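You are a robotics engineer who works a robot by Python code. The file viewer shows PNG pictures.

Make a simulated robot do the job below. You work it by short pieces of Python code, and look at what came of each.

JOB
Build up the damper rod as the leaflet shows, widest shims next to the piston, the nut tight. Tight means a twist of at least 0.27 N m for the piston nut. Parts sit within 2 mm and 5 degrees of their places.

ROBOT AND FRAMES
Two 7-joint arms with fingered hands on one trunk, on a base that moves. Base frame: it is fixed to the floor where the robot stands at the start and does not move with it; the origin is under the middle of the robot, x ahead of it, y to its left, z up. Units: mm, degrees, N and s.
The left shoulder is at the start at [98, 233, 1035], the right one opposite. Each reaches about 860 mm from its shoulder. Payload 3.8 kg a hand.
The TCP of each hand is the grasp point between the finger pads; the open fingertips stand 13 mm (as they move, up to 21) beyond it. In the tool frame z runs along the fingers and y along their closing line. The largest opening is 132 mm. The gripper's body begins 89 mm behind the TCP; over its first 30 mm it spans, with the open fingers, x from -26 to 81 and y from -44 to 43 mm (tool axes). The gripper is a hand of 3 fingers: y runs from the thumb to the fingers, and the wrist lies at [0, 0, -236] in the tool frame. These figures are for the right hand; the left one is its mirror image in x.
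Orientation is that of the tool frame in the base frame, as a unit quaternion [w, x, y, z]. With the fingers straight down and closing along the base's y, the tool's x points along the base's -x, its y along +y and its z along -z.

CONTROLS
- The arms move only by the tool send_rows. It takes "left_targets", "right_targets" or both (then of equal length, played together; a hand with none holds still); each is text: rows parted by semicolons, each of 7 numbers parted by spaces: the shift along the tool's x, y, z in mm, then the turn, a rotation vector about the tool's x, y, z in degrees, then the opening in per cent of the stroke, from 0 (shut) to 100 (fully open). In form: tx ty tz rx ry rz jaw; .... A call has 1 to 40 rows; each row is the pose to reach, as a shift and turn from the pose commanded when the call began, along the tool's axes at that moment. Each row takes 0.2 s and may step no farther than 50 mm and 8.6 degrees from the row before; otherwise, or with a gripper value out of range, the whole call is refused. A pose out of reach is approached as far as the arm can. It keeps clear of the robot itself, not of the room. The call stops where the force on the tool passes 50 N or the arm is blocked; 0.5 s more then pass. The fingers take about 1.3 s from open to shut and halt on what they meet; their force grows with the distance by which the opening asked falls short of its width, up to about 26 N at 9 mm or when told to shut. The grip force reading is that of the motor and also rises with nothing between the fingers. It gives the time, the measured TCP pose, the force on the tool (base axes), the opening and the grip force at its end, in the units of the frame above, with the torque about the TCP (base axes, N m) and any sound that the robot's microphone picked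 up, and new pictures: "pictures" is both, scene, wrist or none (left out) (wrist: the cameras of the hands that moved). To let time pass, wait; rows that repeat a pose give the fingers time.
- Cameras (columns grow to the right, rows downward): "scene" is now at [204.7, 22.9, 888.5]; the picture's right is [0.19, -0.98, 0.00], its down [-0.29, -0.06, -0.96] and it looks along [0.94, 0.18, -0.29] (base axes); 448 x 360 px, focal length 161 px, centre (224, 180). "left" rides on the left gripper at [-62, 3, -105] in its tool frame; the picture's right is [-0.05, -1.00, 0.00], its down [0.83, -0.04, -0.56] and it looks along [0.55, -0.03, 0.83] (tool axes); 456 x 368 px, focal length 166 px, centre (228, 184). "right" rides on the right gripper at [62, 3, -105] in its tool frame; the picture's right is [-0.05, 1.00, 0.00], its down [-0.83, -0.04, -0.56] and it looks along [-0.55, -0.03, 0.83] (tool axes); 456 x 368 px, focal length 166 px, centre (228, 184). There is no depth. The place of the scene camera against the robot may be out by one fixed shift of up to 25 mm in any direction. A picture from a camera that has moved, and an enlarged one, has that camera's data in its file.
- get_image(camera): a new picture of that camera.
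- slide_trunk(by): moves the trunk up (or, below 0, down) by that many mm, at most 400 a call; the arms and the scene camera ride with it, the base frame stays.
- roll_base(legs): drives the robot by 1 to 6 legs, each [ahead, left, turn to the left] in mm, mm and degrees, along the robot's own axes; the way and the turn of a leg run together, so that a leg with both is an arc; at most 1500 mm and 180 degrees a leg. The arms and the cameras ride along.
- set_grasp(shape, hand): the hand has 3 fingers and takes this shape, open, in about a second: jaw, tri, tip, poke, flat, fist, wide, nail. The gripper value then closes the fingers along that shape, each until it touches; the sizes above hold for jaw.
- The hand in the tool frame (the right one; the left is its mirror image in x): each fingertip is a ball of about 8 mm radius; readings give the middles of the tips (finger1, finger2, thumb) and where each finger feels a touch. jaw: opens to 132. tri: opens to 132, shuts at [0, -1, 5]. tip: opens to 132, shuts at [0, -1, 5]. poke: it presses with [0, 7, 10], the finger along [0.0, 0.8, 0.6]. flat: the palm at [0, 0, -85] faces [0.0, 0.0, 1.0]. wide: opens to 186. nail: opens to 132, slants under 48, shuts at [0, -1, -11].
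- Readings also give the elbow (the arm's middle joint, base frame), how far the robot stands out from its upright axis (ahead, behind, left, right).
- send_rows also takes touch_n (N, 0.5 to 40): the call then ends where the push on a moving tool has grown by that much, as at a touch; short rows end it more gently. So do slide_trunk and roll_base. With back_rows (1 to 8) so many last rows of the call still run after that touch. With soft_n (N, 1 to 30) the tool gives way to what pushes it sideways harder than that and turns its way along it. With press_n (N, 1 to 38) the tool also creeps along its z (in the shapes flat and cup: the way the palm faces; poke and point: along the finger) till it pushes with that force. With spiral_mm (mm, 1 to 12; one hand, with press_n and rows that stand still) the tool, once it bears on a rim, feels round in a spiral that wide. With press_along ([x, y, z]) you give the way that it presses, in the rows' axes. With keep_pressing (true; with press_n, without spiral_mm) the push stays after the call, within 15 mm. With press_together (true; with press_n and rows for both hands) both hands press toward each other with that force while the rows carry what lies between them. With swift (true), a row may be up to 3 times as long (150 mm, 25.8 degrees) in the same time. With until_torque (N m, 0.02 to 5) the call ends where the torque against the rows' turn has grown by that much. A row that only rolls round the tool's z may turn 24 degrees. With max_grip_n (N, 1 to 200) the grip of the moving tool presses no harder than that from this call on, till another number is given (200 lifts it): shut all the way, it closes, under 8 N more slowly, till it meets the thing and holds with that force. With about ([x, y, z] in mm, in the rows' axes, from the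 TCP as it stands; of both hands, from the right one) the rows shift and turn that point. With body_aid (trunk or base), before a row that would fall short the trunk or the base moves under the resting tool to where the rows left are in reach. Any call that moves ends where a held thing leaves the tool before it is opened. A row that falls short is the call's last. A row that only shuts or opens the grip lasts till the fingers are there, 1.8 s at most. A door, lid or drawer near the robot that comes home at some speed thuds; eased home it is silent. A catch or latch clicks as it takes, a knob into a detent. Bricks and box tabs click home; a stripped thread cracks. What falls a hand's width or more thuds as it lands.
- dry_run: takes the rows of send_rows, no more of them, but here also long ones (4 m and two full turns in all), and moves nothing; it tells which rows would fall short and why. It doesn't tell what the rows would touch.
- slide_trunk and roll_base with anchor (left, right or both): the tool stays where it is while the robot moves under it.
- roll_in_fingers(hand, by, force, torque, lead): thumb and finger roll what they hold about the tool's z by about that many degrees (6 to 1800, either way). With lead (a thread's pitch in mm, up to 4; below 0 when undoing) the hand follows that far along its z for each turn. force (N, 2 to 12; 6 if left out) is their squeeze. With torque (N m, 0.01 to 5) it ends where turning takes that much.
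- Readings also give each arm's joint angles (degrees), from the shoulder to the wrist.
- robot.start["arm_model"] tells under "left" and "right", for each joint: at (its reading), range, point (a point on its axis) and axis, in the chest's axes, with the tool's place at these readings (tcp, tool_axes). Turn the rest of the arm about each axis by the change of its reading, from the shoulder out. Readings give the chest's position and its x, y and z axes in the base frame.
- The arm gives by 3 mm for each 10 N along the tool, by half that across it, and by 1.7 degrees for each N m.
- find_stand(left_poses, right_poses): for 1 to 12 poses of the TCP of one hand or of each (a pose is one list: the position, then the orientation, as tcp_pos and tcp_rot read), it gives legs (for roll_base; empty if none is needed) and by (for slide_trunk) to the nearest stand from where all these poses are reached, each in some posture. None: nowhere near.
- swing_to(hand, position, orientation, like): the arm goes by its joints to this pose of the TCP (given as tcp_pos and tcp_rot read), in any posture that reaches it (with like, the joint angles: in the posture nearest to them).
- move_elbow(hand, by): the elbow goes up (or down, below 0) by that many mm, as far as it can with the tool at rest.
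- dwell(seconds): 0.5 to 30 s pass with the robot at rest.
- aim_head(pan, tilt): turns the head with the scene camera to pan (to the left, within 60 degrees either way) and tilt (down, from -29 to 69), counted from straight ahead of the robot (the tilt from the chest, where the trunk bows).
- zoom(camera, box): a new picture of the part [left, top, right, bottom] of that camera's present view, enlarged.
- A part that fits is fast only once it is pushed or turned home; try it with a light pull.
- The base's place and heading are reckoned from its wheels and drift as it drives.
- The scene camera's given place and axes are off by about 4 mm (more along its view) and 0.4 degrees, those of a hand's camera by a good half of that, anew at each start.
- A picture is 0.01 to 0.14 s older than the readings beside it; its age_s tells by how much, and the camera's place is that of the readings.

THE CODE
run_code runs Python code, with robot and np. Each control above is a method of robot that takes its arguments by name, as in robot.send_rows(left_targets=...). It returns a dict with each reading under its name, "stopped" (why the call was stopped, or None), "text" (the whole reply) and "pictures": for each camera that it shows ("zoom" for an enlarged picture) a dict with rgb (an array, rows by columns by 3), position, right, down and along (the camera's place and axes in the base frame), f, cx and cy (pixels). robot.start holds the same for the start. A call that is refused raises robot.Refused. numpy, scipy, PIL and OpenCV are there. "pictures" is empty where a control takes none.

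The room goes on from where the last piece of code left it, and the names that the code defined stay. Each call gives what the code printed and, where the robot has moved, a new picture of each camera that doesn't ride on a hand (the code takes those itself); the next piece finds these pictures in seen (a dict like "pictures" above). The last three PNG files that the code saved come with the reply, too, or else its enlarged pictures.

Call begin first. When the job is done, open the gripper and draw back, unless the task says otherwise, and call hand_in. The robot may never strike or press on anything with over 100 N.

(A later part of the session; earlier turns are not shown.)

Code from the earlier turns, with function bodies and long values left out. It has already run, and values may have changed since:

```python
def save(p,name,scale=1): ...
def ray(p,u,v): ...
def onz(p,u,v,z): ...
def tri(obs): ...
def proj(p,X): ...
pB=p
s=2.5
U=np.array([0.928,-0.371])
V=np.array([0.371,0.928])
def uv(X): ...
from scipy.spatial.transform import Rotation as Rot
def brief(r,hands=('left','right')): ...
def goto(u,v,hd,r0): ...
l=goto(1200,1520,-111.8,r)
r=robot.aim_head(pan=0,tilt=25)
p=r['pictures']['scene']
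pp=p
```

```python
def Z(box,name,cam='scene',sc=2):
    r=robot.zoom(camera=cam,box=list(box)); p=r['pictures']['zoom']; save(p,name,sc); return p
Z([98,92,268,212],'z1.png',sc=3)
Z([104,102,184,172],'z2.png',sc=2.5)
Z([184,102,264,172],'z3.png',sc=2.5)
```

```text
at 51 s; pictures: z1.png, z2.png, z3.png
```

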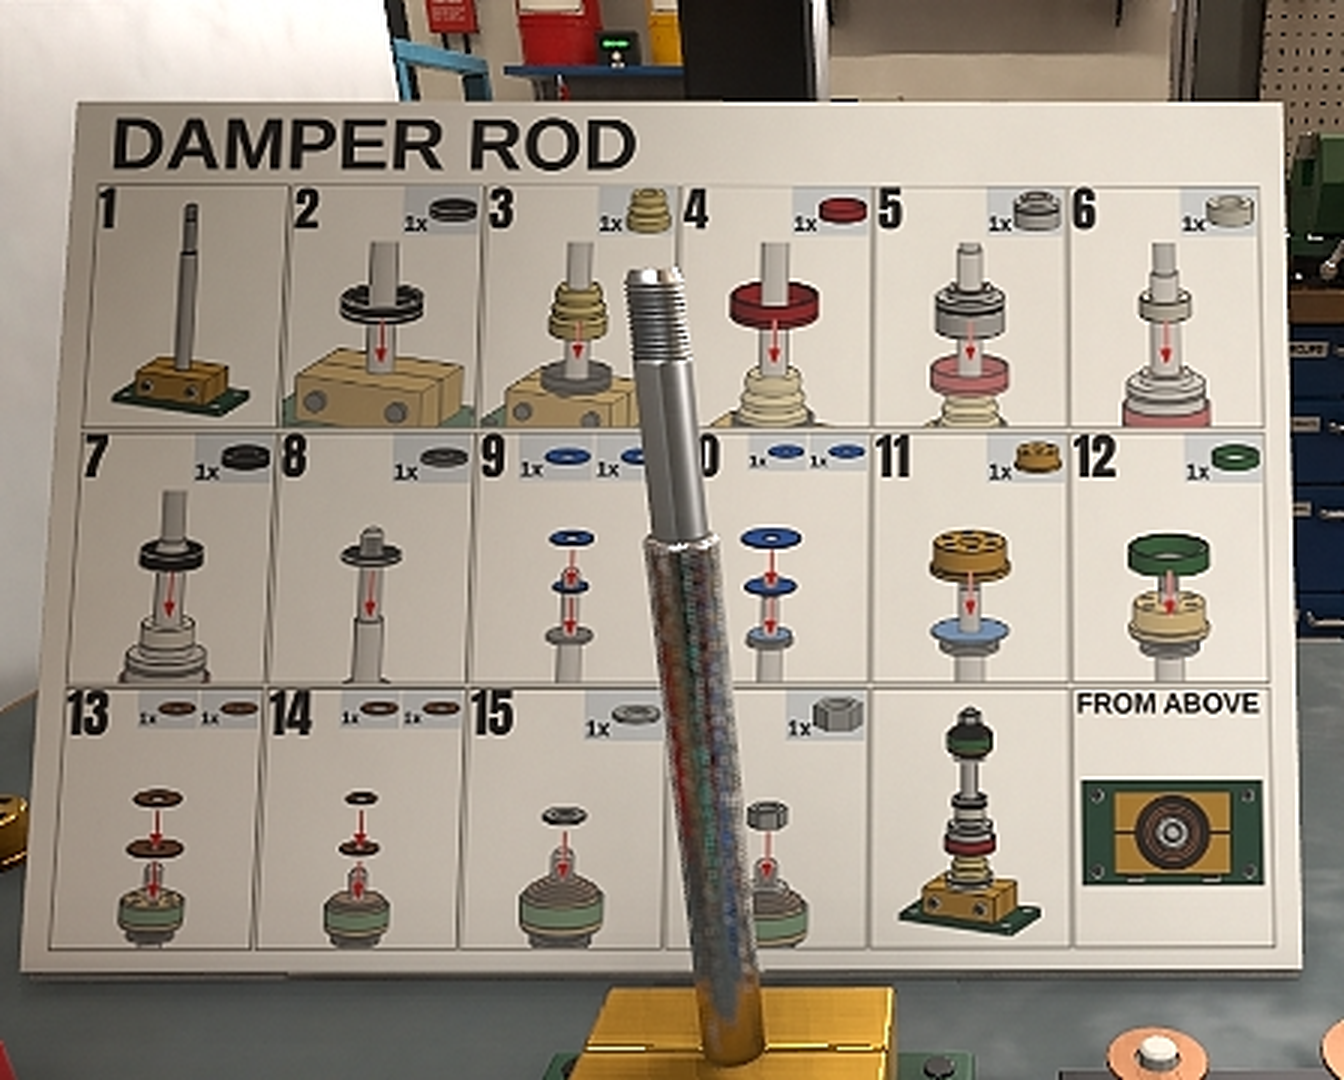

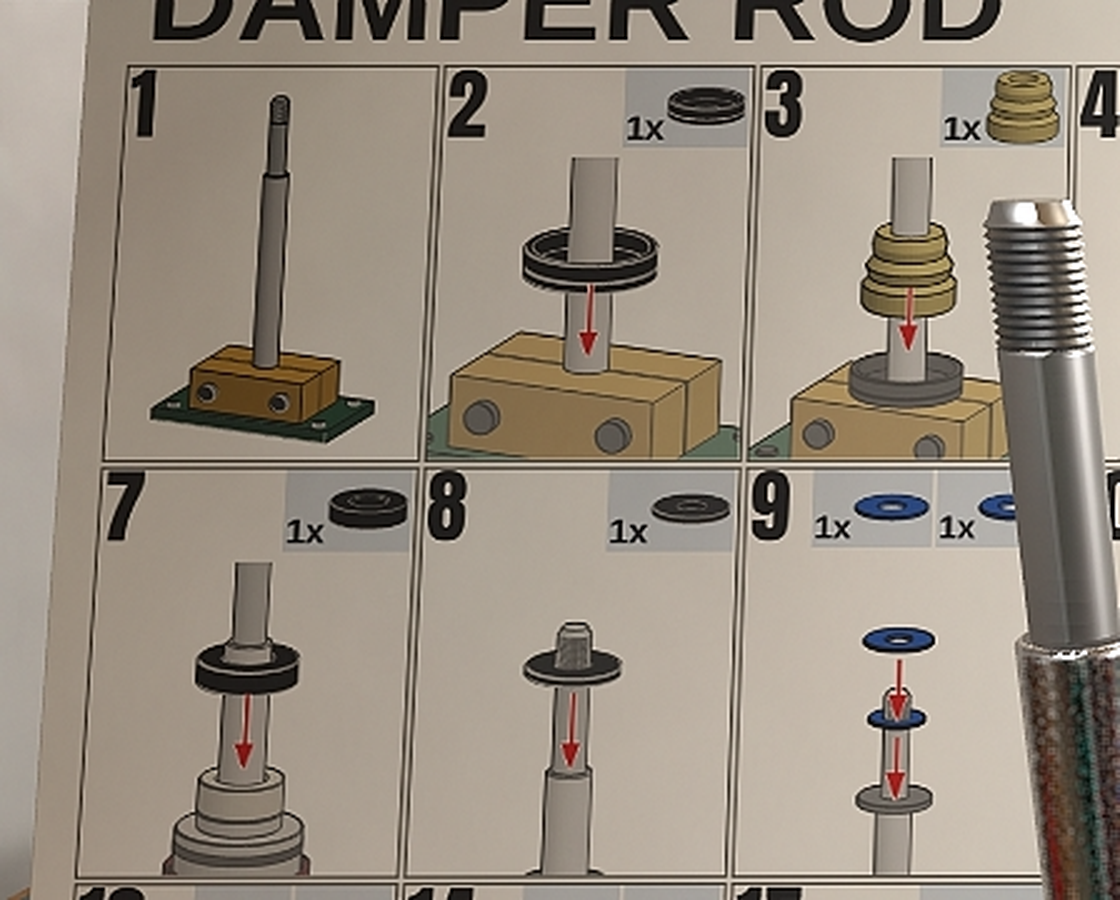

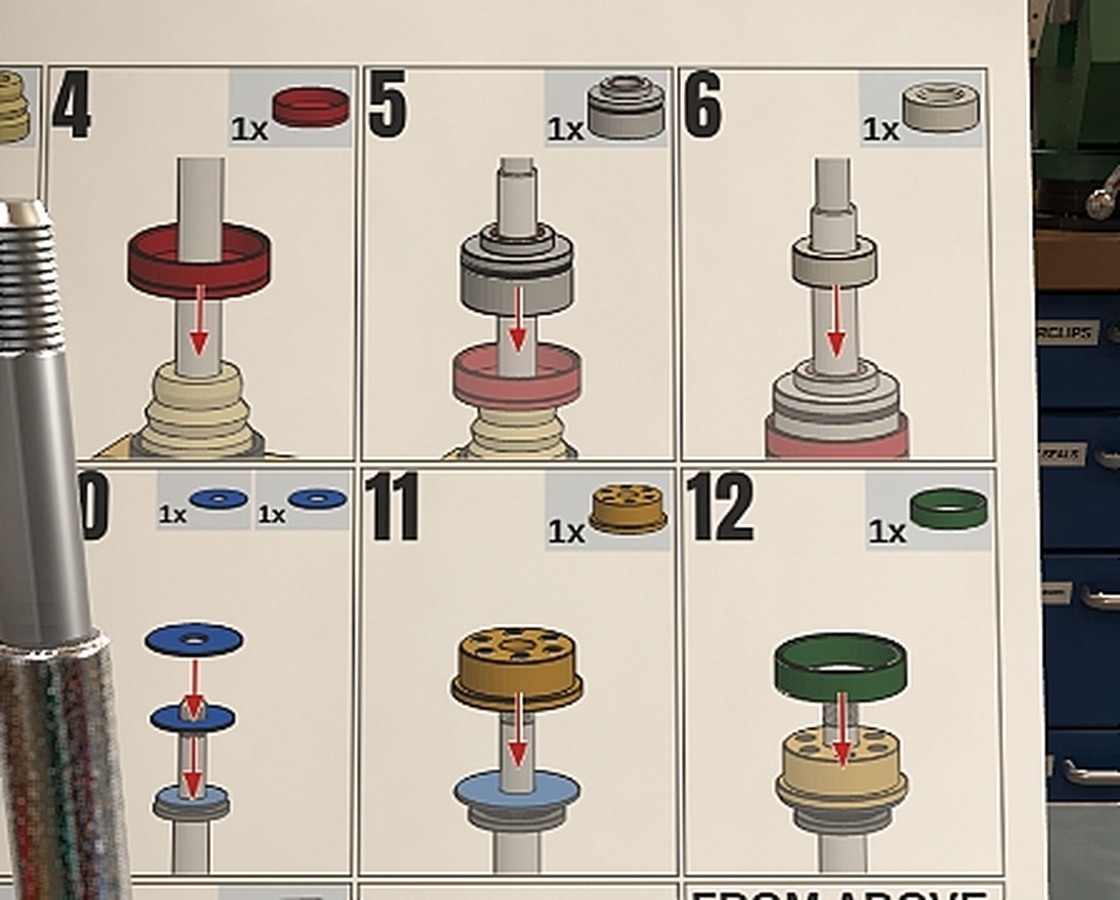

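```python
Z([98,165,178,212],'z1.png',sc=2.8)
Z([184,160,264,212],'z2.png',sc=2.8)
Z([225,195,445,285],'z3.png',sc=3)
```

```text
at 51 s; pictures: z1.png, z2.png, z3.png
```

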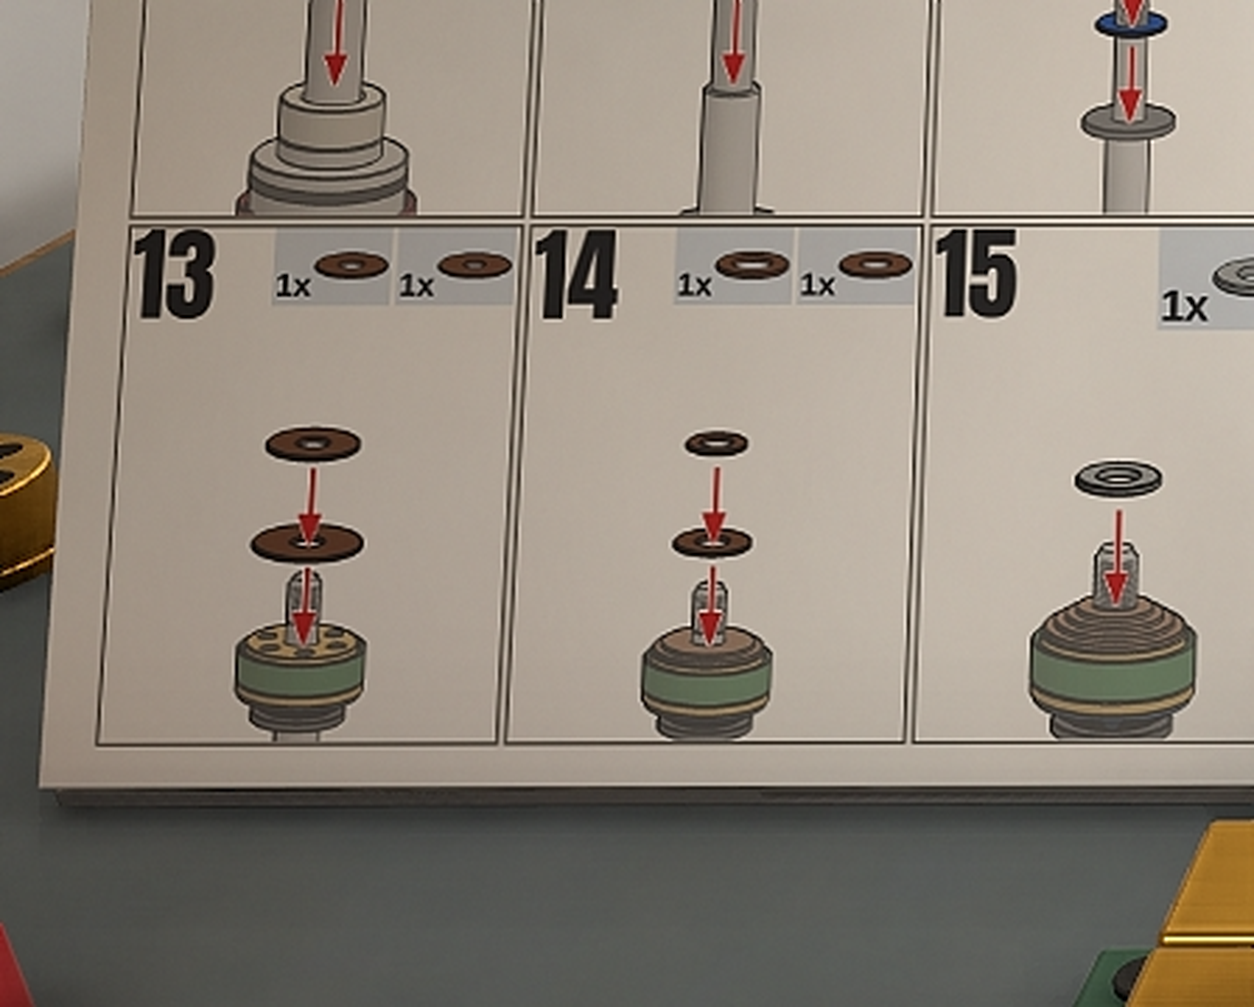

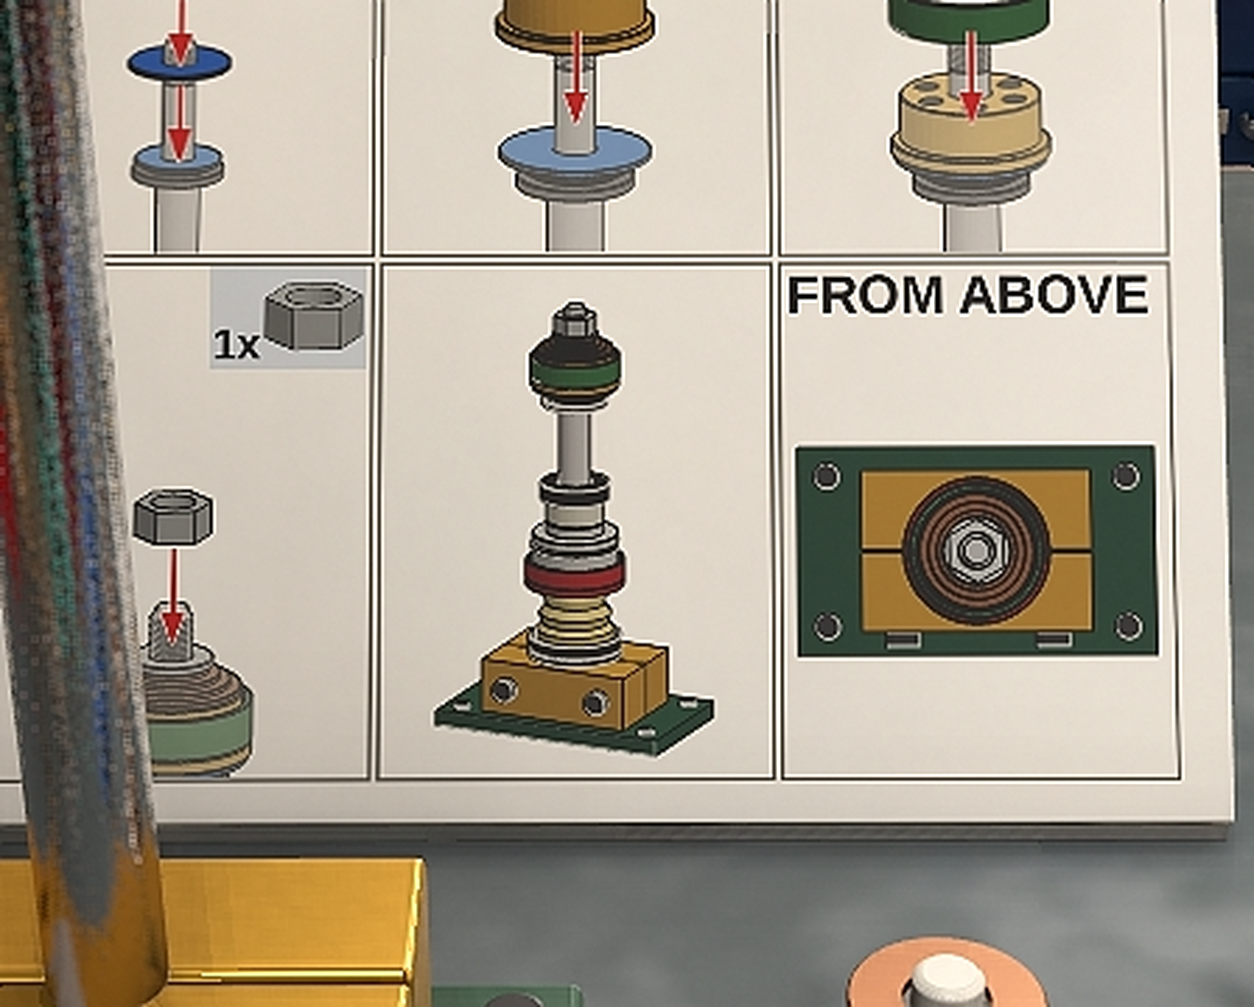

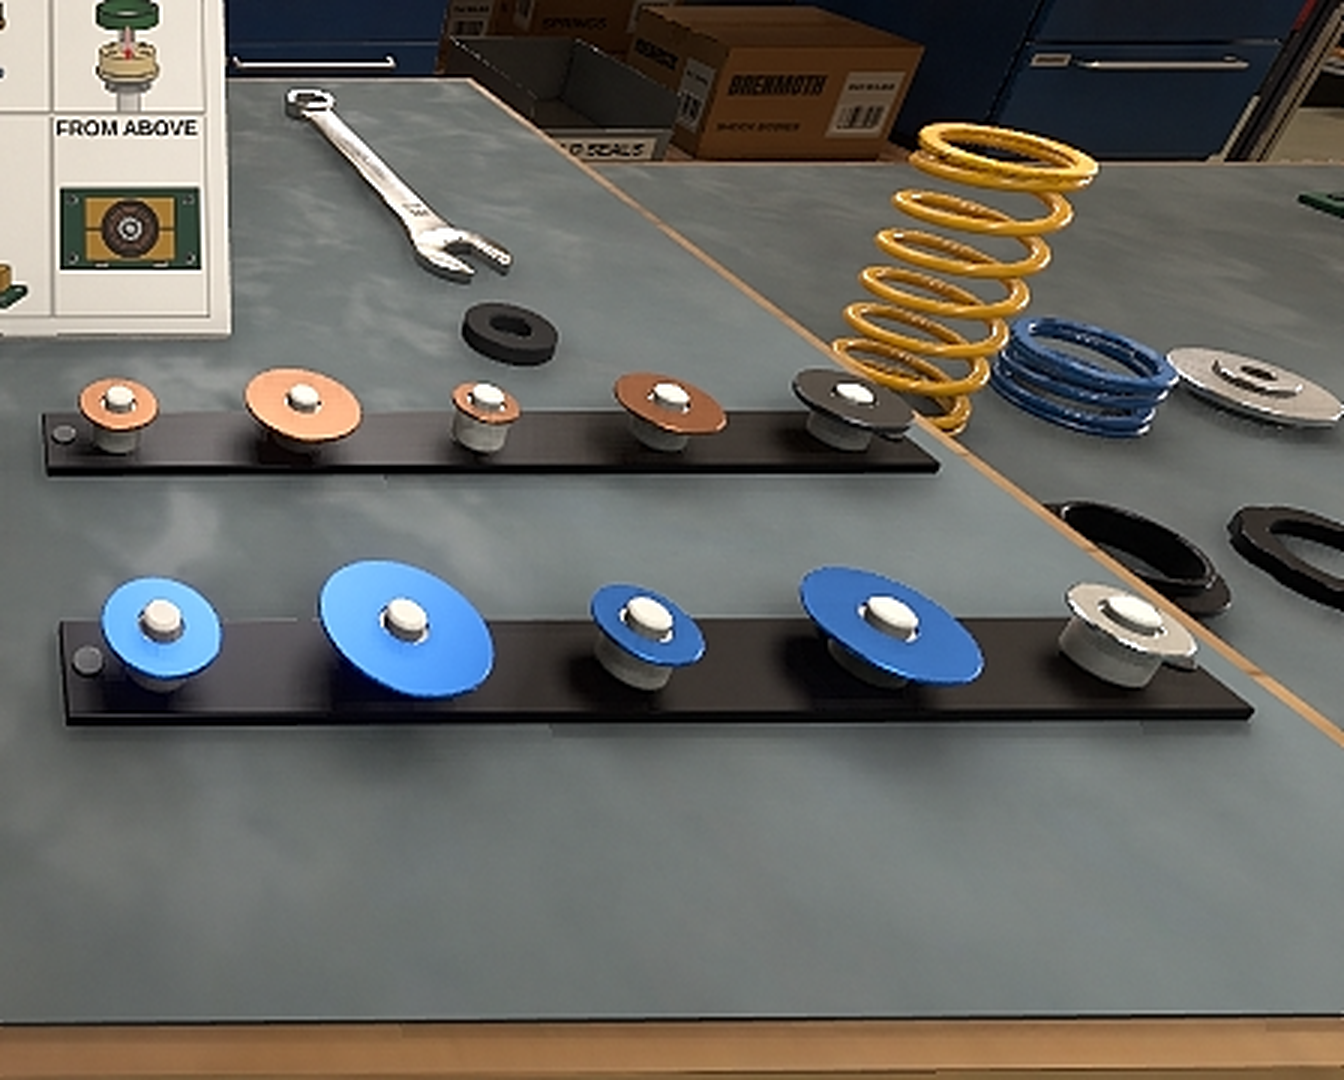

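```python
for c in ['left','right']:
    rr=robot.get_image(camera=c); save(rr['pictures'][c],c+'.png',2.5)
Z([0,160,180,320],'z1.png',sc=2.5)
x,y,h=r['robot x, y, heading']
def rel(X):
    a=np.radians(h); d=np.array(X[:2])-[x,y]; return np.round([d@[np.cos(a),np.sin(a)],d@[-np.sin(a),np.cos(a)],X[2]],1)
for n,(u,v,z) in dict(e1=(0,643,805),e2=(895,635,805),rod=(382,433,840),seal=(297,560,825),lf1=(202,415,805),lf2=(526,415,805),back=(600,328,805),gold=(186,378,815)).items():
    X=onz(pp,u/2,v/2,z);print(n,X,rel(X))
print(pp['position'],rel(pp['position']))
```

```text
e1 [1854.28  553.78  805.  ] [337.4 282.4 805. ]
e2 [1303.34  731.1   805.  ] [ 341.  -296.4  805. ]
rod [1595.78  461.11  840.  ] [506.2  65.8 840. ]
seal [1673.48  570.36  825.  ] [378.1 105.5 825. ]
lf1 [1817.94  299.5   805.  ] [590.3 327.3 805. ]
lf2 [1402.48  436.62  805.  ] [ 589.8 -110.2  805. ]
back [1054.49  180.49  805.  ] [ 941.8 -360.8  805. ]
gold [1868.62  191.35  815.  ] [677.2 409.2 815. ]
[1616.4  748.8 1056.8] [ 226.4   -4.5 1056.8]
at 51 s; pictures: left.png, right.png, z1.png
```

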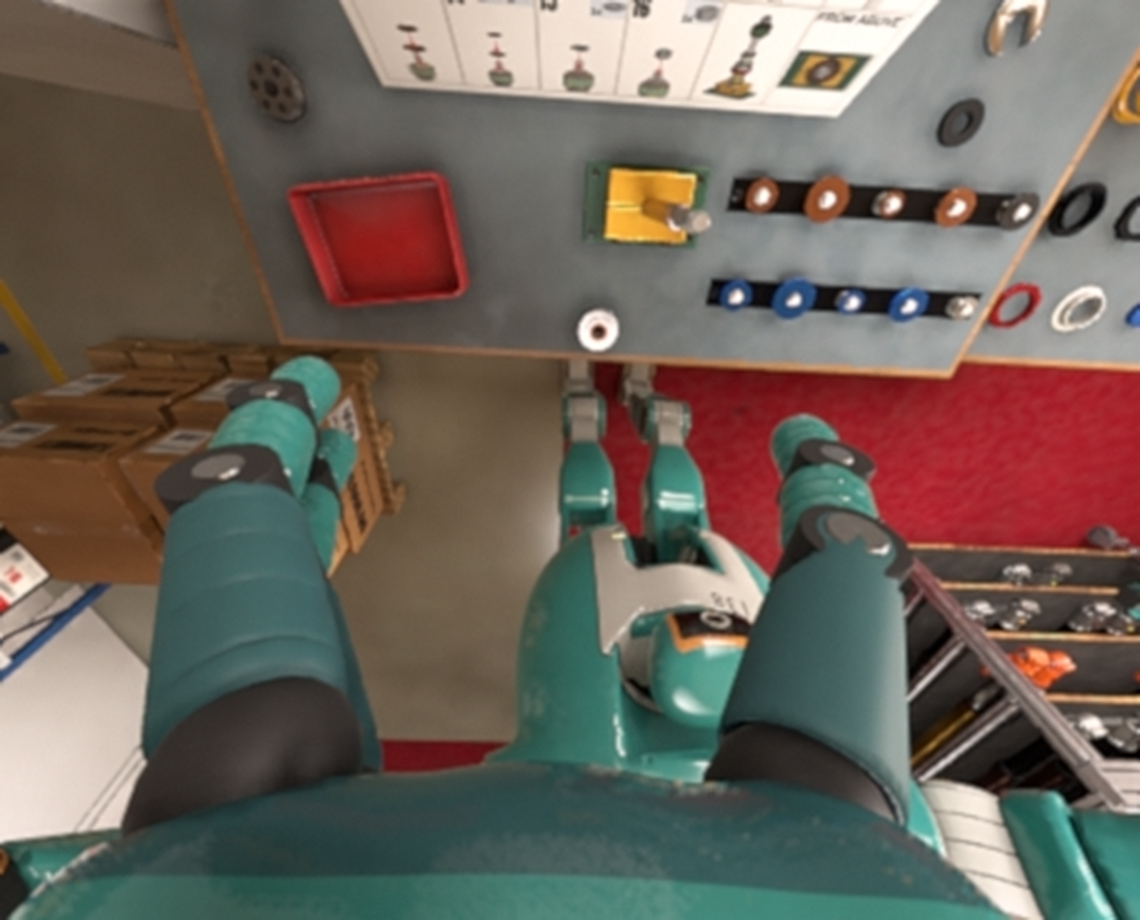

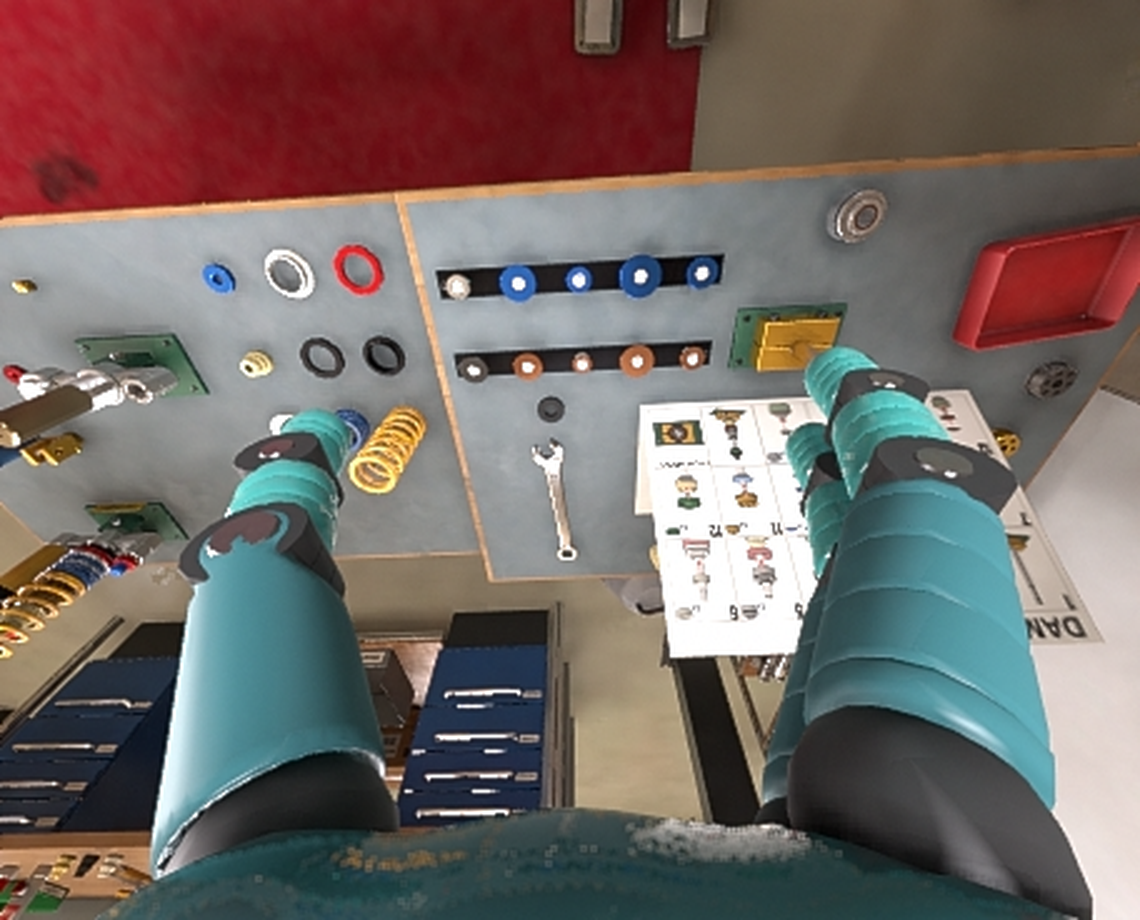

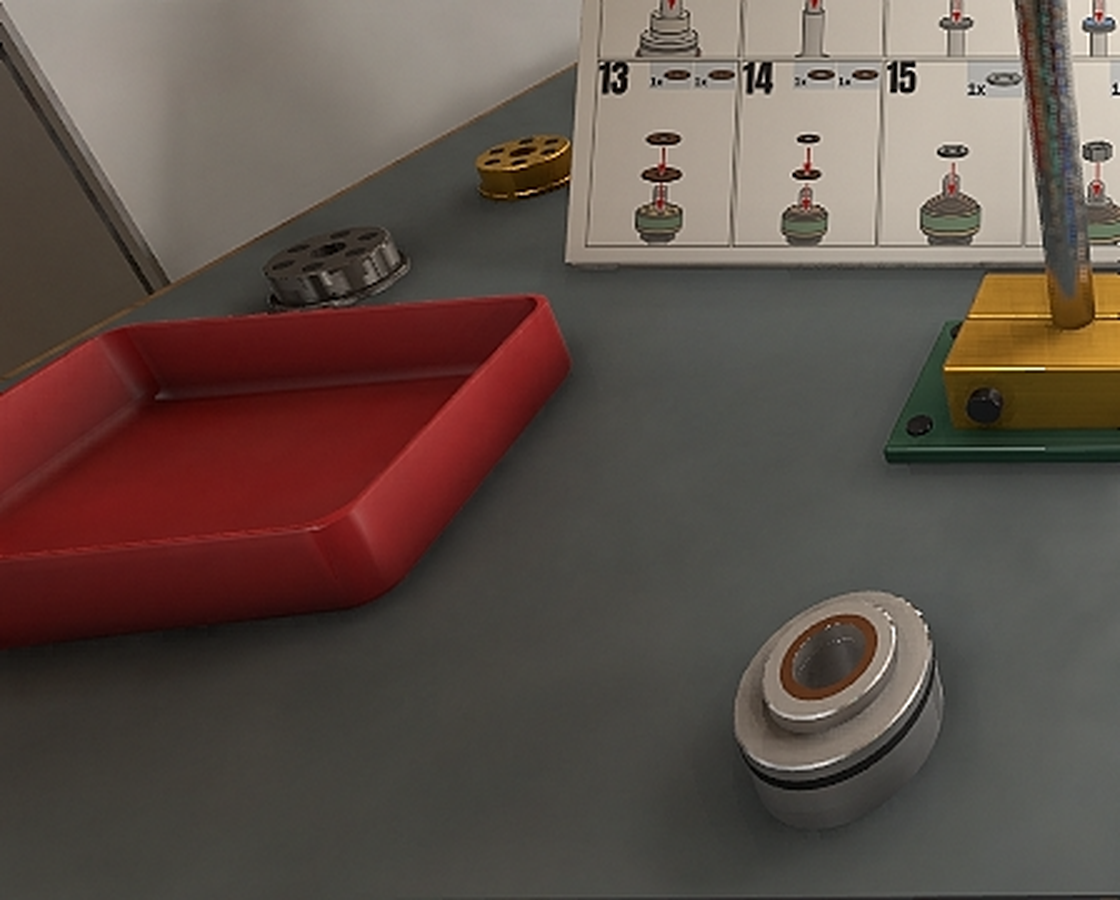

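```python
import time
FR={'o':np.array([x,y,0.]),'h':h}
def Rb(): return Rot.from_euler('z',FR['h'],degrees=True).as_matrix()
def W(p): return Rb()@np.array(p,float)+FR['o']
def B(p): return Rb().T@(np.array(p,float)-FR['o'])
def q2R(q): return Rot.from_quat([q[1],q[2],q[3],q[0]]).as_matrix()
def R2q(R):
    q=Rot.from_matrix(R).as_quat(); return [float(q[3]),float(q[0]),float(q[1]),float(q[2])]
R0=np.diag([-1.,1,-1])
def down(yaw=0,pitch=0,roll=0):
    # pitch>0: fingers lean forward (bench +x); roll>0: fingers lean to +y
    return Rot.from_euler('x',roll,degrees=True).as_matrix()@Rot.from_euler('y',-pitch,degrees=True).as_matrix()@Rot.from_euler('z',yaw,degrees=True).as_matrix()@R0
S={'r':r}
GR={'left':100,'right':100}
def upd(r):
    if 'left_tcp_pos' in r: S['r']=r
    return r
def pose(hand):
    r=S['r']; return B(r[hand+'_tcp_pos']), Rb().T@q2R(r[hand+'_tcp_rot'])
def st(hand,r=None):
    r=r or S['r']; p=B(r[hand+'_tcp_pos']); R=Rb().T@q2R(r[hand+'_tcp_rot'])
    yaw=np.degrees(np.arctan2(-R[0,1],R[1,1]))
    print(f"{hand} t={r['time']} p={p} yaw={yaw:.1f} z={np.round(R[:,2],3).tolist()} F={Rb().T@np.array(r[hand+'_force'])} T={Rb().T@np.array(r[hand+'_ft_torque'])} w={r[hand+'_grip_width']} gf={r[hand+'_finger_force']} J={r[hand+'_joint angles']} stop={r['stopped']}")
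    known=('time','left_','right_','trunk travel','robot x','stands out','chest ','head pan','left joints allow','right joints allow')
    for l in r['text'].split('\n'):
        if not l.startswith(known) or (l.startswith(hand+'_') and l.split(':')[0][len(hand)+1:] not in ('tcp_pos','tcp_rot','force','ft_torque','grip_width','finger_force','shape','fingertips','joint angles','elbow')): print('  !',l)
def mkrows(hand,wps,step=30,dstep=7,grip=None,hold=0):
    p0,Rr=pose(hand); rows=[]; pp_,Rp=p0,Rr
    g=GR[hand] if grip is None else grip
    for P,Rt in wps:
        P=np.array(P,float); Rt=Rp if Rt is None else Rt
        rv=Rot.from_matrix(Rp.T@Rt).as_rotvec()
        n=int(max(1,np.ceil(np.linalg.norm(P-pp_)/step),np.ceil(np.degrees(np.linalg.norm(rv))/dstep)))
        for i in range(1,n+1):
            Pi=pp_+(P-pp_)*i/n; Ri=Rp@Rot.from_rotvec(rv*i/n).as_matrix()
            rows.append(list(Rr.T@(Pi-p0))+list(np.degrees(Rot.from_matrix(Rr.T@Ri).as_rotvec()))+[g])
        pp_,Rp=P,Rt
    rows+= [rows[-1]]*hold
    return rows
def txt(rows): return ';'.join(' '.join('%.3f'%v for v in r) for r in rows)
def send(hand,rows,quiet=False,**kw):
    r=upd(robot.send_rows(**{hand+'_targets':txt(rows)},**kw)); GR[hand]=rows[-1][6]
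    if not quiet or r['stopped']: st(hand,r)
    return r
def mv(hand,P,R=None,step=30,dstep=7,grip=None,hold=0,quiet=False,**kw):
    return send(hand,mkrows(hand,[(P,R)],step,dstep,grip,hold),quiet,**kw)
def path(hand,wps,step=30,dstep=7,grip=None,hold=0,quiet=False,**kw):
    return send(hand,mkrows(hand,wps,step,dstep,grip,hold),quiet,**kw)
def dry(hand,wps,step=45,dstep=8):
    r=robot.dry_run(**{hand+'_targets':txt(mkrows(hand,wps,step,dstep))}); print(r['text']); return r
def toB(p):
    q=dict(p); q['position']=B(p['position'])
    for k in('right','down','along'): q[k]=Rb().T@np.array(p[k])
    return q
def img(cam,name=None,sc=2):
    p=toB(robot.get_image(camera=cam)['pictures'][cam])
    if name: save(p,name,sc)
    return p
def Z(box,name=None,cam='scene',sc=2):
    p=toB(robot.zoom(camera=cam,box=[float(b) for b in box])['pictures']['zoom'])
    if name: save(p,name,sc)
    return p
st('left');st('right')
# hidden parts from the first view, relative to the bench's rear corner
c0=onz(pB,755/s,545/s,805)
for n,(u,v,z) in dict(bump=(496,548,805),red=(522,528,810),nut=(528,508,815),cup=(612,503,812),white=(638,487,812),green=(635,470,812),rubber=(145,508,810),c2=(783,490,805),lfb1=(380,532,805),lfb2=(570,482,805)).items():
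    X=onz(pB,240+u/896*150,110+v/896*150,z)-onz(pB,240+378/896*150,110+650/896*150,805)
    print(n, 941.8-X[:2]@V, -360.8+X[:2]@U)
```

```text
left t=51.0 p=[ 463.82  147.23 1201.4 ] yaw=0.1 z=[0.0, -0.003, -1.0] F=[-0.44  0.07 -0.3 ] T=[-0.01 -0.01  0.02] w=132.0 gf=0.0 J=[108.0, 53.8, -56.8, 84.4, -73.8, 114.7, -29.5] stop=None
right t=51.0 p=[ 403.14 -183.68 1197.8 ] yaw=0.2 z=[0.003, -0.002, -1.0] F=[-0.5   0.26  0.9 ] T=[-0.01  0.01  0.04] w=131.9 gf=0.0 J=[103.8, 62.3, -50.7, 100.4, 112.3, -115.6, -20.9] stop=None
bump 872.7918934235246 -42.803057937414394
red 862.7334058998548 30.368684068303992
nut 838.8939539653132 96.37854721813909
cup 875.2945210787135 206.0847157031746
white 861.9191530750356 312.98710866786956
green 824.2562587637373 411.7800471511361
rubber 600.3875375210412 -223.9351944131435
c2 952.0459378789175 470.12732062366496
lfb1 782.1669068531338 -83.76427141191141
lfb2 794.6882827135446 307.38538947597016
at 51 s; pictures: none, as the robot has not moved
```

```python
def P7(p,R): return [float(v) for v in W(p)]+R2q(Rb()@R)
for hand,pt in [('right',(872,-43,825)),('left',(872,-43,825)),('left',(875,206,815)),('right',(875,206,815)),('left',(824,412,815))]:
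    for pitch in (0,15,30):
        try:
            rr=robot.find_stand(**{hand+'_poses':[P7(pt,down(0,pitch))]})
            print(hand,pt,pitch,rr['text'].replace('\n',' | '))
        except robot.Refused as e: print(e)
```

```text
right (872, -43, 825) 0 legs: [[225.0, 150.0, 0.0], [0.0, 0.0, 30.0]] | by: 0.0
right (872, -43, 825) 15 legs: [[225.0, 0.0, 0.0], [0.0, 0.0, 30.0]] | by: 0.0
right (872, -43, 825) 30 legs: [[225.0, 75.0, 0.0], [0.0, 0.0, 15.0]] | by: 0.0
left (872, -43, 825) 0 legs: [[150.0, -75.0, 0.0], [0.0, 0.0, -60.0]] | by: 0.0
left (872, -43, 825) 15 legs: [[150.0, 0.0, 0.0], [0.0, 0.0, -60.0]] | by: 0.0
left (872, -43, 825) 30 legs: [[225.0, 0.0, 0.0], [0.0, 0.0, -30.0]] | by: 0.0
left (875, 206, 815) 0 legs: [[225.0, 0.0, 0.0], [0.0, 0.0, -30.0]] | by: 0.0
left (875, 206, 815) 15 legs: [[225.0, 0.0, 0.0], [0.0, 0.0, -30.0]] | by: 0.0
left (875, 206, 815) 30 legs: [[225.0, 0.0, 0.0], [0.0, 0.0, -15.0]] | by: 0.0
right (875, 206, 815) 0 legs: [[150.0, 225.0, 0.0], [0.0, 0.0, 60.0]] | by: -100.0
right (875, 206, 815) 15 legs: [[150.0, 150.0, 0.0], [0.0, 0.0, 60.0]] | by: 0.0
right (875, 206, 815) 30 legs: [[225.0, 150.0, 0.0], [0.0, 0.0, 30.0]] | by: 0.0
left (824, 412, 815) 0 legs: [[225.0, 75.0, 0.0], [0.0, 0.0, -30.0]] | by: 0.0
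left (824, 412, 815) 15 legs: [[225.0, 75.0, 0.0], [0.0, 0.0, -15.0]] | by: 0.0
left (824, 412, 815) 30 legs: [[225.0, 75.0, 0.0]] | by: 0.0
at 51 s; pictures: scene
```

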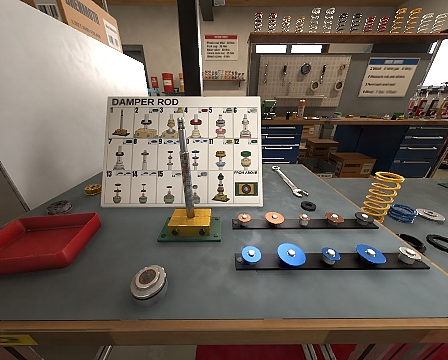

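```python
pl0=img('left')
Rt=down(90,0,-45)
dry('left',[((380,400,1150),down(45,0,-20)),((300,480,1020),Rt)])
```

```text
every row is in reach
left fingertips at the last pose, as now bent (base frame): [[2081.0, 596.0, 1007.0], [2065.0, 601.0, 1024.0], [2027.0, 456.0, 1016.0]]
at 51 s; pictures: scene
```

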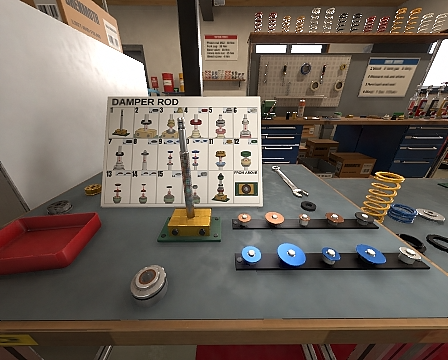

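```python
r=path('left',[((380,400,1150),down(45,0,-20)),((300,480,1020),Rt)])
pl1=img('left','l.png',2.5)
print(B(r['left_elbow']))
```

```text
left t=55.5 p=[ 299.38  479.92 1018.4 ] yaw=89.9 z=[0.001, -0.707, -0.707] F=[ 0.16 -0.16  0.3 ] T=[ 0.01 -0.01 -0.01] w=132.0 gf=0.0 J=[68.0, 113.6, -86.4, 86.4, -23.5, 85.0, -26.8] stop=None
[  38.02  542.62 1286.5 ]
at 56 s; pictures: scene, l.png
```

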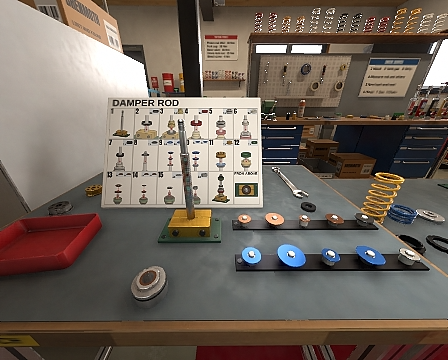

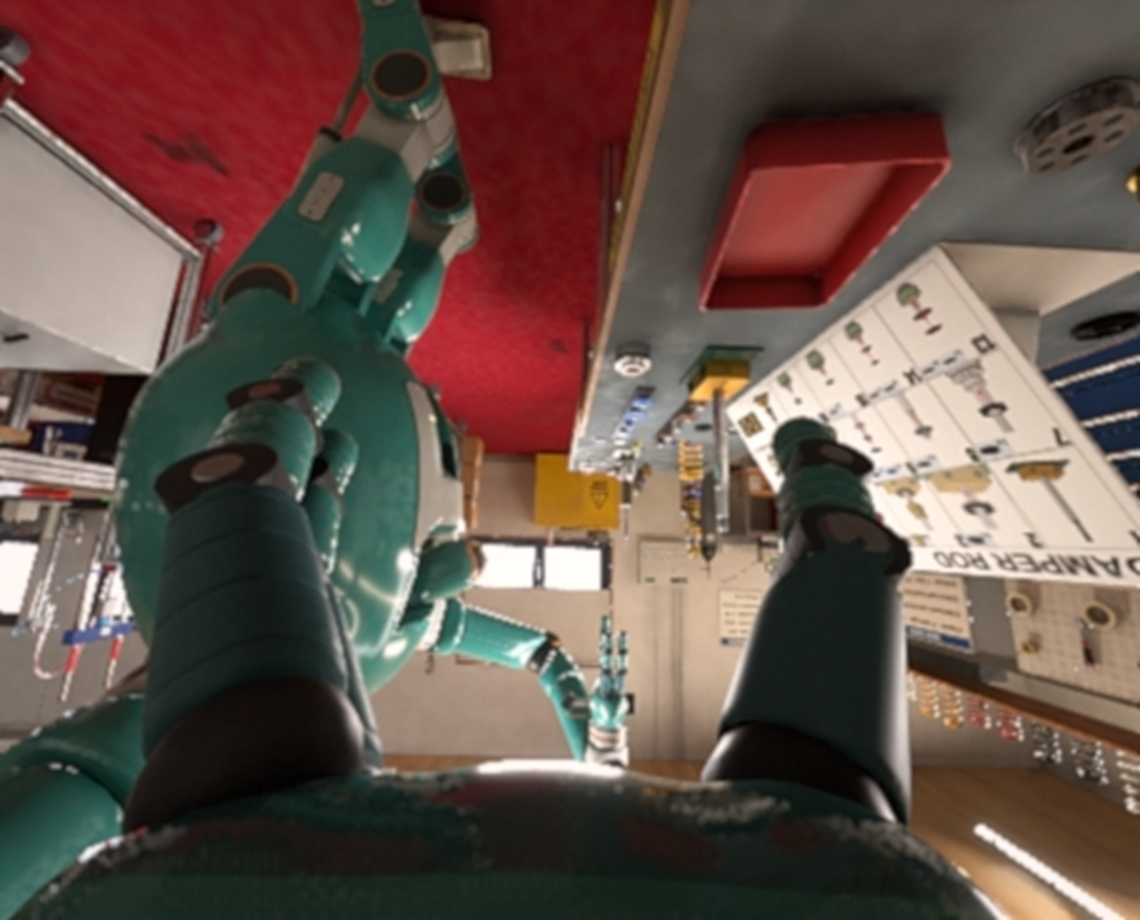

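```python
def ony(p,u,v,y):
    o,d=ray(p,u,v); return o+d*(y-o[1])/d[1]
for n,(u,v,yy) in dict(b0=(380,345,0),b1=(408,362,0),b2=(440,400,0),b3=(463,470,0),head=(486,560,0),thigh=(410,200,90),knee=(445,100,90),thighR=(443,280,-90),kneeR=(477,235,-90),rodtop=(724,555,66),lefttop=(902,574,-110),lb=(942,245,327)).items():
    print(n,ony(pl1,u/2.5,v/2.5,yy))
ps=img('scene')
print('rod top',tri([(ps,361/2,236/2),(pl1,724/2.5,555/2.5)]))
print('lb',tri([(ps,202/2,415/2),(pl1,942/2.5,245/2.5),(pl0,381/2.5,86/2.5)]))
pr0=img('right')
print('top right',tri([(ps,522/2,194/2),(pr0,672/2.5,656/2.5)]))
print('top left',tri([(ps,217/2,194/2),(pr0,1104/2.5,642/2.5)]))
```

```text
b0 [ 16.92   0.   760.62]
b1 [ 62.17   0.   786.26]
b2 [115.99  -0.   844.59]
b3 [158.98   0.   949.44]
head [ 201.36    0.   1075.33]
thigh [ 73.82  90.   582.75]
knee [106.56  90.   406.5 ]
thighR [ 72.68 -90.   583.76]
kneeR [127.15 -90.   485.99]
rodtop [ 511.55   66.   1056.62]
lefttop [ 888.19 -110.   1081.26]
lb [586.03 327.   812.88]
rod top (array([ 510.46,   67.07, 1048.01]), array([8.6, 8.6]))
lb (array([589.33, 323.77, 809.44]), array([2.06, 0.61, 1.77]))
top right (array([ 717.93, -103.32, 1079.25]), array([2.26, 2.26]))
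top left (array([ 724.03,  308.35, 1075.86]), array([3.69, 3.69]))
at 56 s; pictures: none, as the robot has not moved
```

```python
from scipy.optimize import least_squares
AM=robot.start['arm_model']
def fk(hand,q):
    m=AM[hand]; R=np.eye(3); t=np.zeros(3); pts=[]
    for i in range(7):
        p_=np.array(m['point'][i]); a=np.array(m['axis'][i]); a=a/np.linalg.norm(a)
        pts.append(R@p_+t)
        Ri=Rot.from_rotvec(a*np.radians(q[i]-m['at'][i])).as_matrix()
        t=t+R@(p_-Ri@p_); R=R@Ri
    return R@np.array(m['tcp'])+t, R@np.array(m['tool_axes']).T, np.array(pts)
def chest(r=None):
    r=r or S['r']; return B(r['chest position']), Rb().T@np.array(r['chest axes']).T
cp,cR=chest()
for hd in('left','right'):
    p_,R_,pts=fk(hd,S['r'][hd+'_joint angles']); print(cp+cR@p_,pose(hd)[0]); print(np.round(cR@R_,2)); print(cp+pts@cR.T, B(S['r'][hd+'_elbow']))
print(cp,cR)
```

```text
[ 299.58  479.88 1018.25] [ 299.38  479.92 1018.4 ]
[[-0.   -1.    0.  ]
 [-0.71 -0.   -0.71]
 [ 0.71 -0.   -0.71]]
[[   7.54  169.75 1177.45]
 [  28.04  235.01 1186.86]
 [  22.78  325.62 1220.12]
 [  36.99  543.01 1286.33]
 [ 118.48  594.74 1261.47]
 [ 298.71  646.82 1185.53]
 [ 298.98  607.95 1146.56]] [  38.02  542.62 1286.5 ]
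[ 402.38 -183.53 1197.79] [ 403.14 -183.68 1197.8 ]
[[-1.  0.  0.]
 [ 0.  1. -0.]
 [-0. -0. -1.]]
[[   7.41 -178.07 1177.45]
 [  30.47 -239.65 1198.36]
 [ 101.45 -300.3  1223.65]
 [ 280.73 -419.83 1296.81]
 [ 335.67 -353.91 1347.64]
 [ 401.83 -183.32 1434.12]
 [ 401.9  -183.41 1379.13]] [ 281.2  -421.45 1295.1 ]
[ -12.32   -4.16 1180.3 ] [[ 0.99  0.    0.14]
 [-0.    1.   -0.  ]
 [-0.14  0.    0.99]]
at 56 s; pictures: none, as the robot has not moved
```

```python
CH0=np.array([-12.,0,1180]); CR0=cR.copy()
LT=np.array([[719,-108,1079.],[724,318,1077.]])
def segd(a,b,c,d):
    t=np.linspace(0,1,25)[:,None]; P=a+(b-a)*t; e=d-c
    s_=np.clip((P-c)@e/(e@e),0,1)[:,None]; return np.linalg.norm(P-(c+s_*e),axis=1).min()
def iks(hand,P,R,stand=None,n=25,seed=0):
    if stand is None: cpos,cRR=chest()
    else:
        Rz=Rot.from_euler('z',stand[2],degrees=True).as_matrix(); cpos=Rz@CH0+[stand[0],stand[1],0]; cRR=Rz@CR0
    rng=np.random.default_rng(seed); rg=np.array(AM[hand]['range']); out=[]
    def f(q):
        p_,R_,_=fk(hand,q); return np.r_[cpos+cRR@p_-P, 200*Rot.from_matrix(R.T@cRR@R_).as_rotvec()]
    for i in range(n):
        q0=rg[:,0]+(rg[:,1]-rg[:,0])*(0.1+0.8*rng.random(7))
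        s_=least_squares(f,q0,bounds=(rg[:,0],rg[:,1]),max_nfev=40)
        if s_.cost<1:
            pts=cpos+fk(hand,s_.x)[2]@cRR.T; out.append((s_.x,pts))
    return out
def clear(pts,P):
    return min(segd(pts[3],pts[4],*LT),segd(pts[4],pts[5],*LT),segd(pts[2],pts[3],*LT),segd(pts[5],np.array(P,float),*LT))
t0=time.time()
for stand in [(150,130,55),(120,130,55),(120,200,75),(170,130,35)]:
    for P in [(872,-43,820),(863,30,815)]:
        o=iks('right',np.array(P,float),down(0),stand,n=14)
        o.sort(key=lambda a:-clear(a[1],P))
        print(stand,P,[(round(clear(a[1],P)),np.round(a[1][3]).tolist()) for a in o[:1]+o[len(o)//2:len(o)//2+1]+o[-1:]], np.round(o[0][0]) if o else None)
print(time.time()-t0)
```

```text
(150, 130, 55) (872, -43, 820) [(98, [657.0, -97.0, 1257.0]), (74, [639.0, -153.0, 1209.0]), (60, [631.0, -169.0, 1182.0])] [  91.   99. -141.   74.  -44.   44.  109.]
(150, 130, 55) (863, 30, 815) [(91, [665.0, -82.0, 1246.0]), (53, [648.0, -140.0, 1170.0]), (32, [640.0, -149.0, 1140.0])] [  83.   96. -123.   78.  -57.   46.  126.]
(120, 130, 55) (872, -43, 820) [(88, [638.0, -73.0, 1241.0]), (36, [609.0, -153.0, 1148.0]), (15, [597.0, -155.0, 1092.0])] [  85.   94. -138.   63.  -33.   47.  101.]
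(120, 130, 55) (863, 30, 815) [(70, [584.0, -58.0, 990.0]), (42, [627.0, -118.0, 1160.0]), (19, [620.0, -126.0, 1127.0])] [  22.   49.   33.   67.   31. -107.  -69.]
(120, 200, 75) (872, -43, 820) [(97, [663.0, 64.0, 1242.0]), (93, [656.0, 62.0, 1235.0]), (37, [594.0, -81.0, 1161.0])] [-12. 107. -83.  62.  18.  46.  61.]
(120, 200, 75) (863, 30, 815) [(96, [661.0, 81.0, 1266.0]), (41, [606.0, -67.0, 1171.0]), (22, [581.0, -67.0, 1072.0])] [-19. 111. -65.  73.   4.  38.  75.]
(170, 130, 35) (872, -43, 820) [(83, [641.0, -133.0, 1225.0]), (46, [623.0, -182.0, 1148.0]), (32, [611.0, -184.0, 1096.0])] [  90.   74. -125.   64.  -52.   52.  117.]
(170, 130, 35) (863, 30, 815) [(88, [651.0, -54.0, 1245.0]), (57, [601.0, -111.0, 1018.0]), (40, [639.0, -141.0, 1151.0])] [ 101.   60. -147.   64.  -32.   45.  115.]
12.588260889053345
at 56 s; pictures: none, as the robot has not moved
```

```python
def basepose(r=None):
    r=r or S['r']; x_,y_,h_=r['robot x, y, heading']; p_=B([x_,y_,0]); return np.array([p_[0],p_[1],(h_-FR['h']+180)%360-180])
def leg_to(bx,by):
    b=basepose(); a=np.radians(b[2]); d=np.array([bx,by])-b[:2]
    return [float(d@[np.cos(a),np.sin(a)]),float(d@[-np.sin(a),np.cos(a)]),0.]
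ps0=img('scene')
r=upd(robot.roll_base(legs=[[110,0,0]])); brief(r,()); print(basepose())
img('left','l0.png',2)
r=upd(robot.roll_base(legs=[[0,0,50]])); brief(r,()); print(basepose())
r=upd(robot.aim_head(pan=-45,tilt=25))
ps=img('scene','s.png',2.5)
pr=img('right','r.png',2.5)
```

```text
t=57.1 stopped=None 
 base [1653.1, 856.9, -108.1] stands [449.0, 280.0, 711.0, 489.0] trunk [-477.0, 4.0] head [0.0, 25.0]
[112.28  -3.4    0.1 ]
t=59.8 stopped=None 
 base [1650.7, 854.3, -60.0] stands [447.0, 280.0, 711.0, 489.0] trunk [-477.0, 4.0] head [0.0, 25.0]
[115.5   -4.87  48.2 ]
at 61 s; pictures: scene, l0.png, s.png, r.png
```

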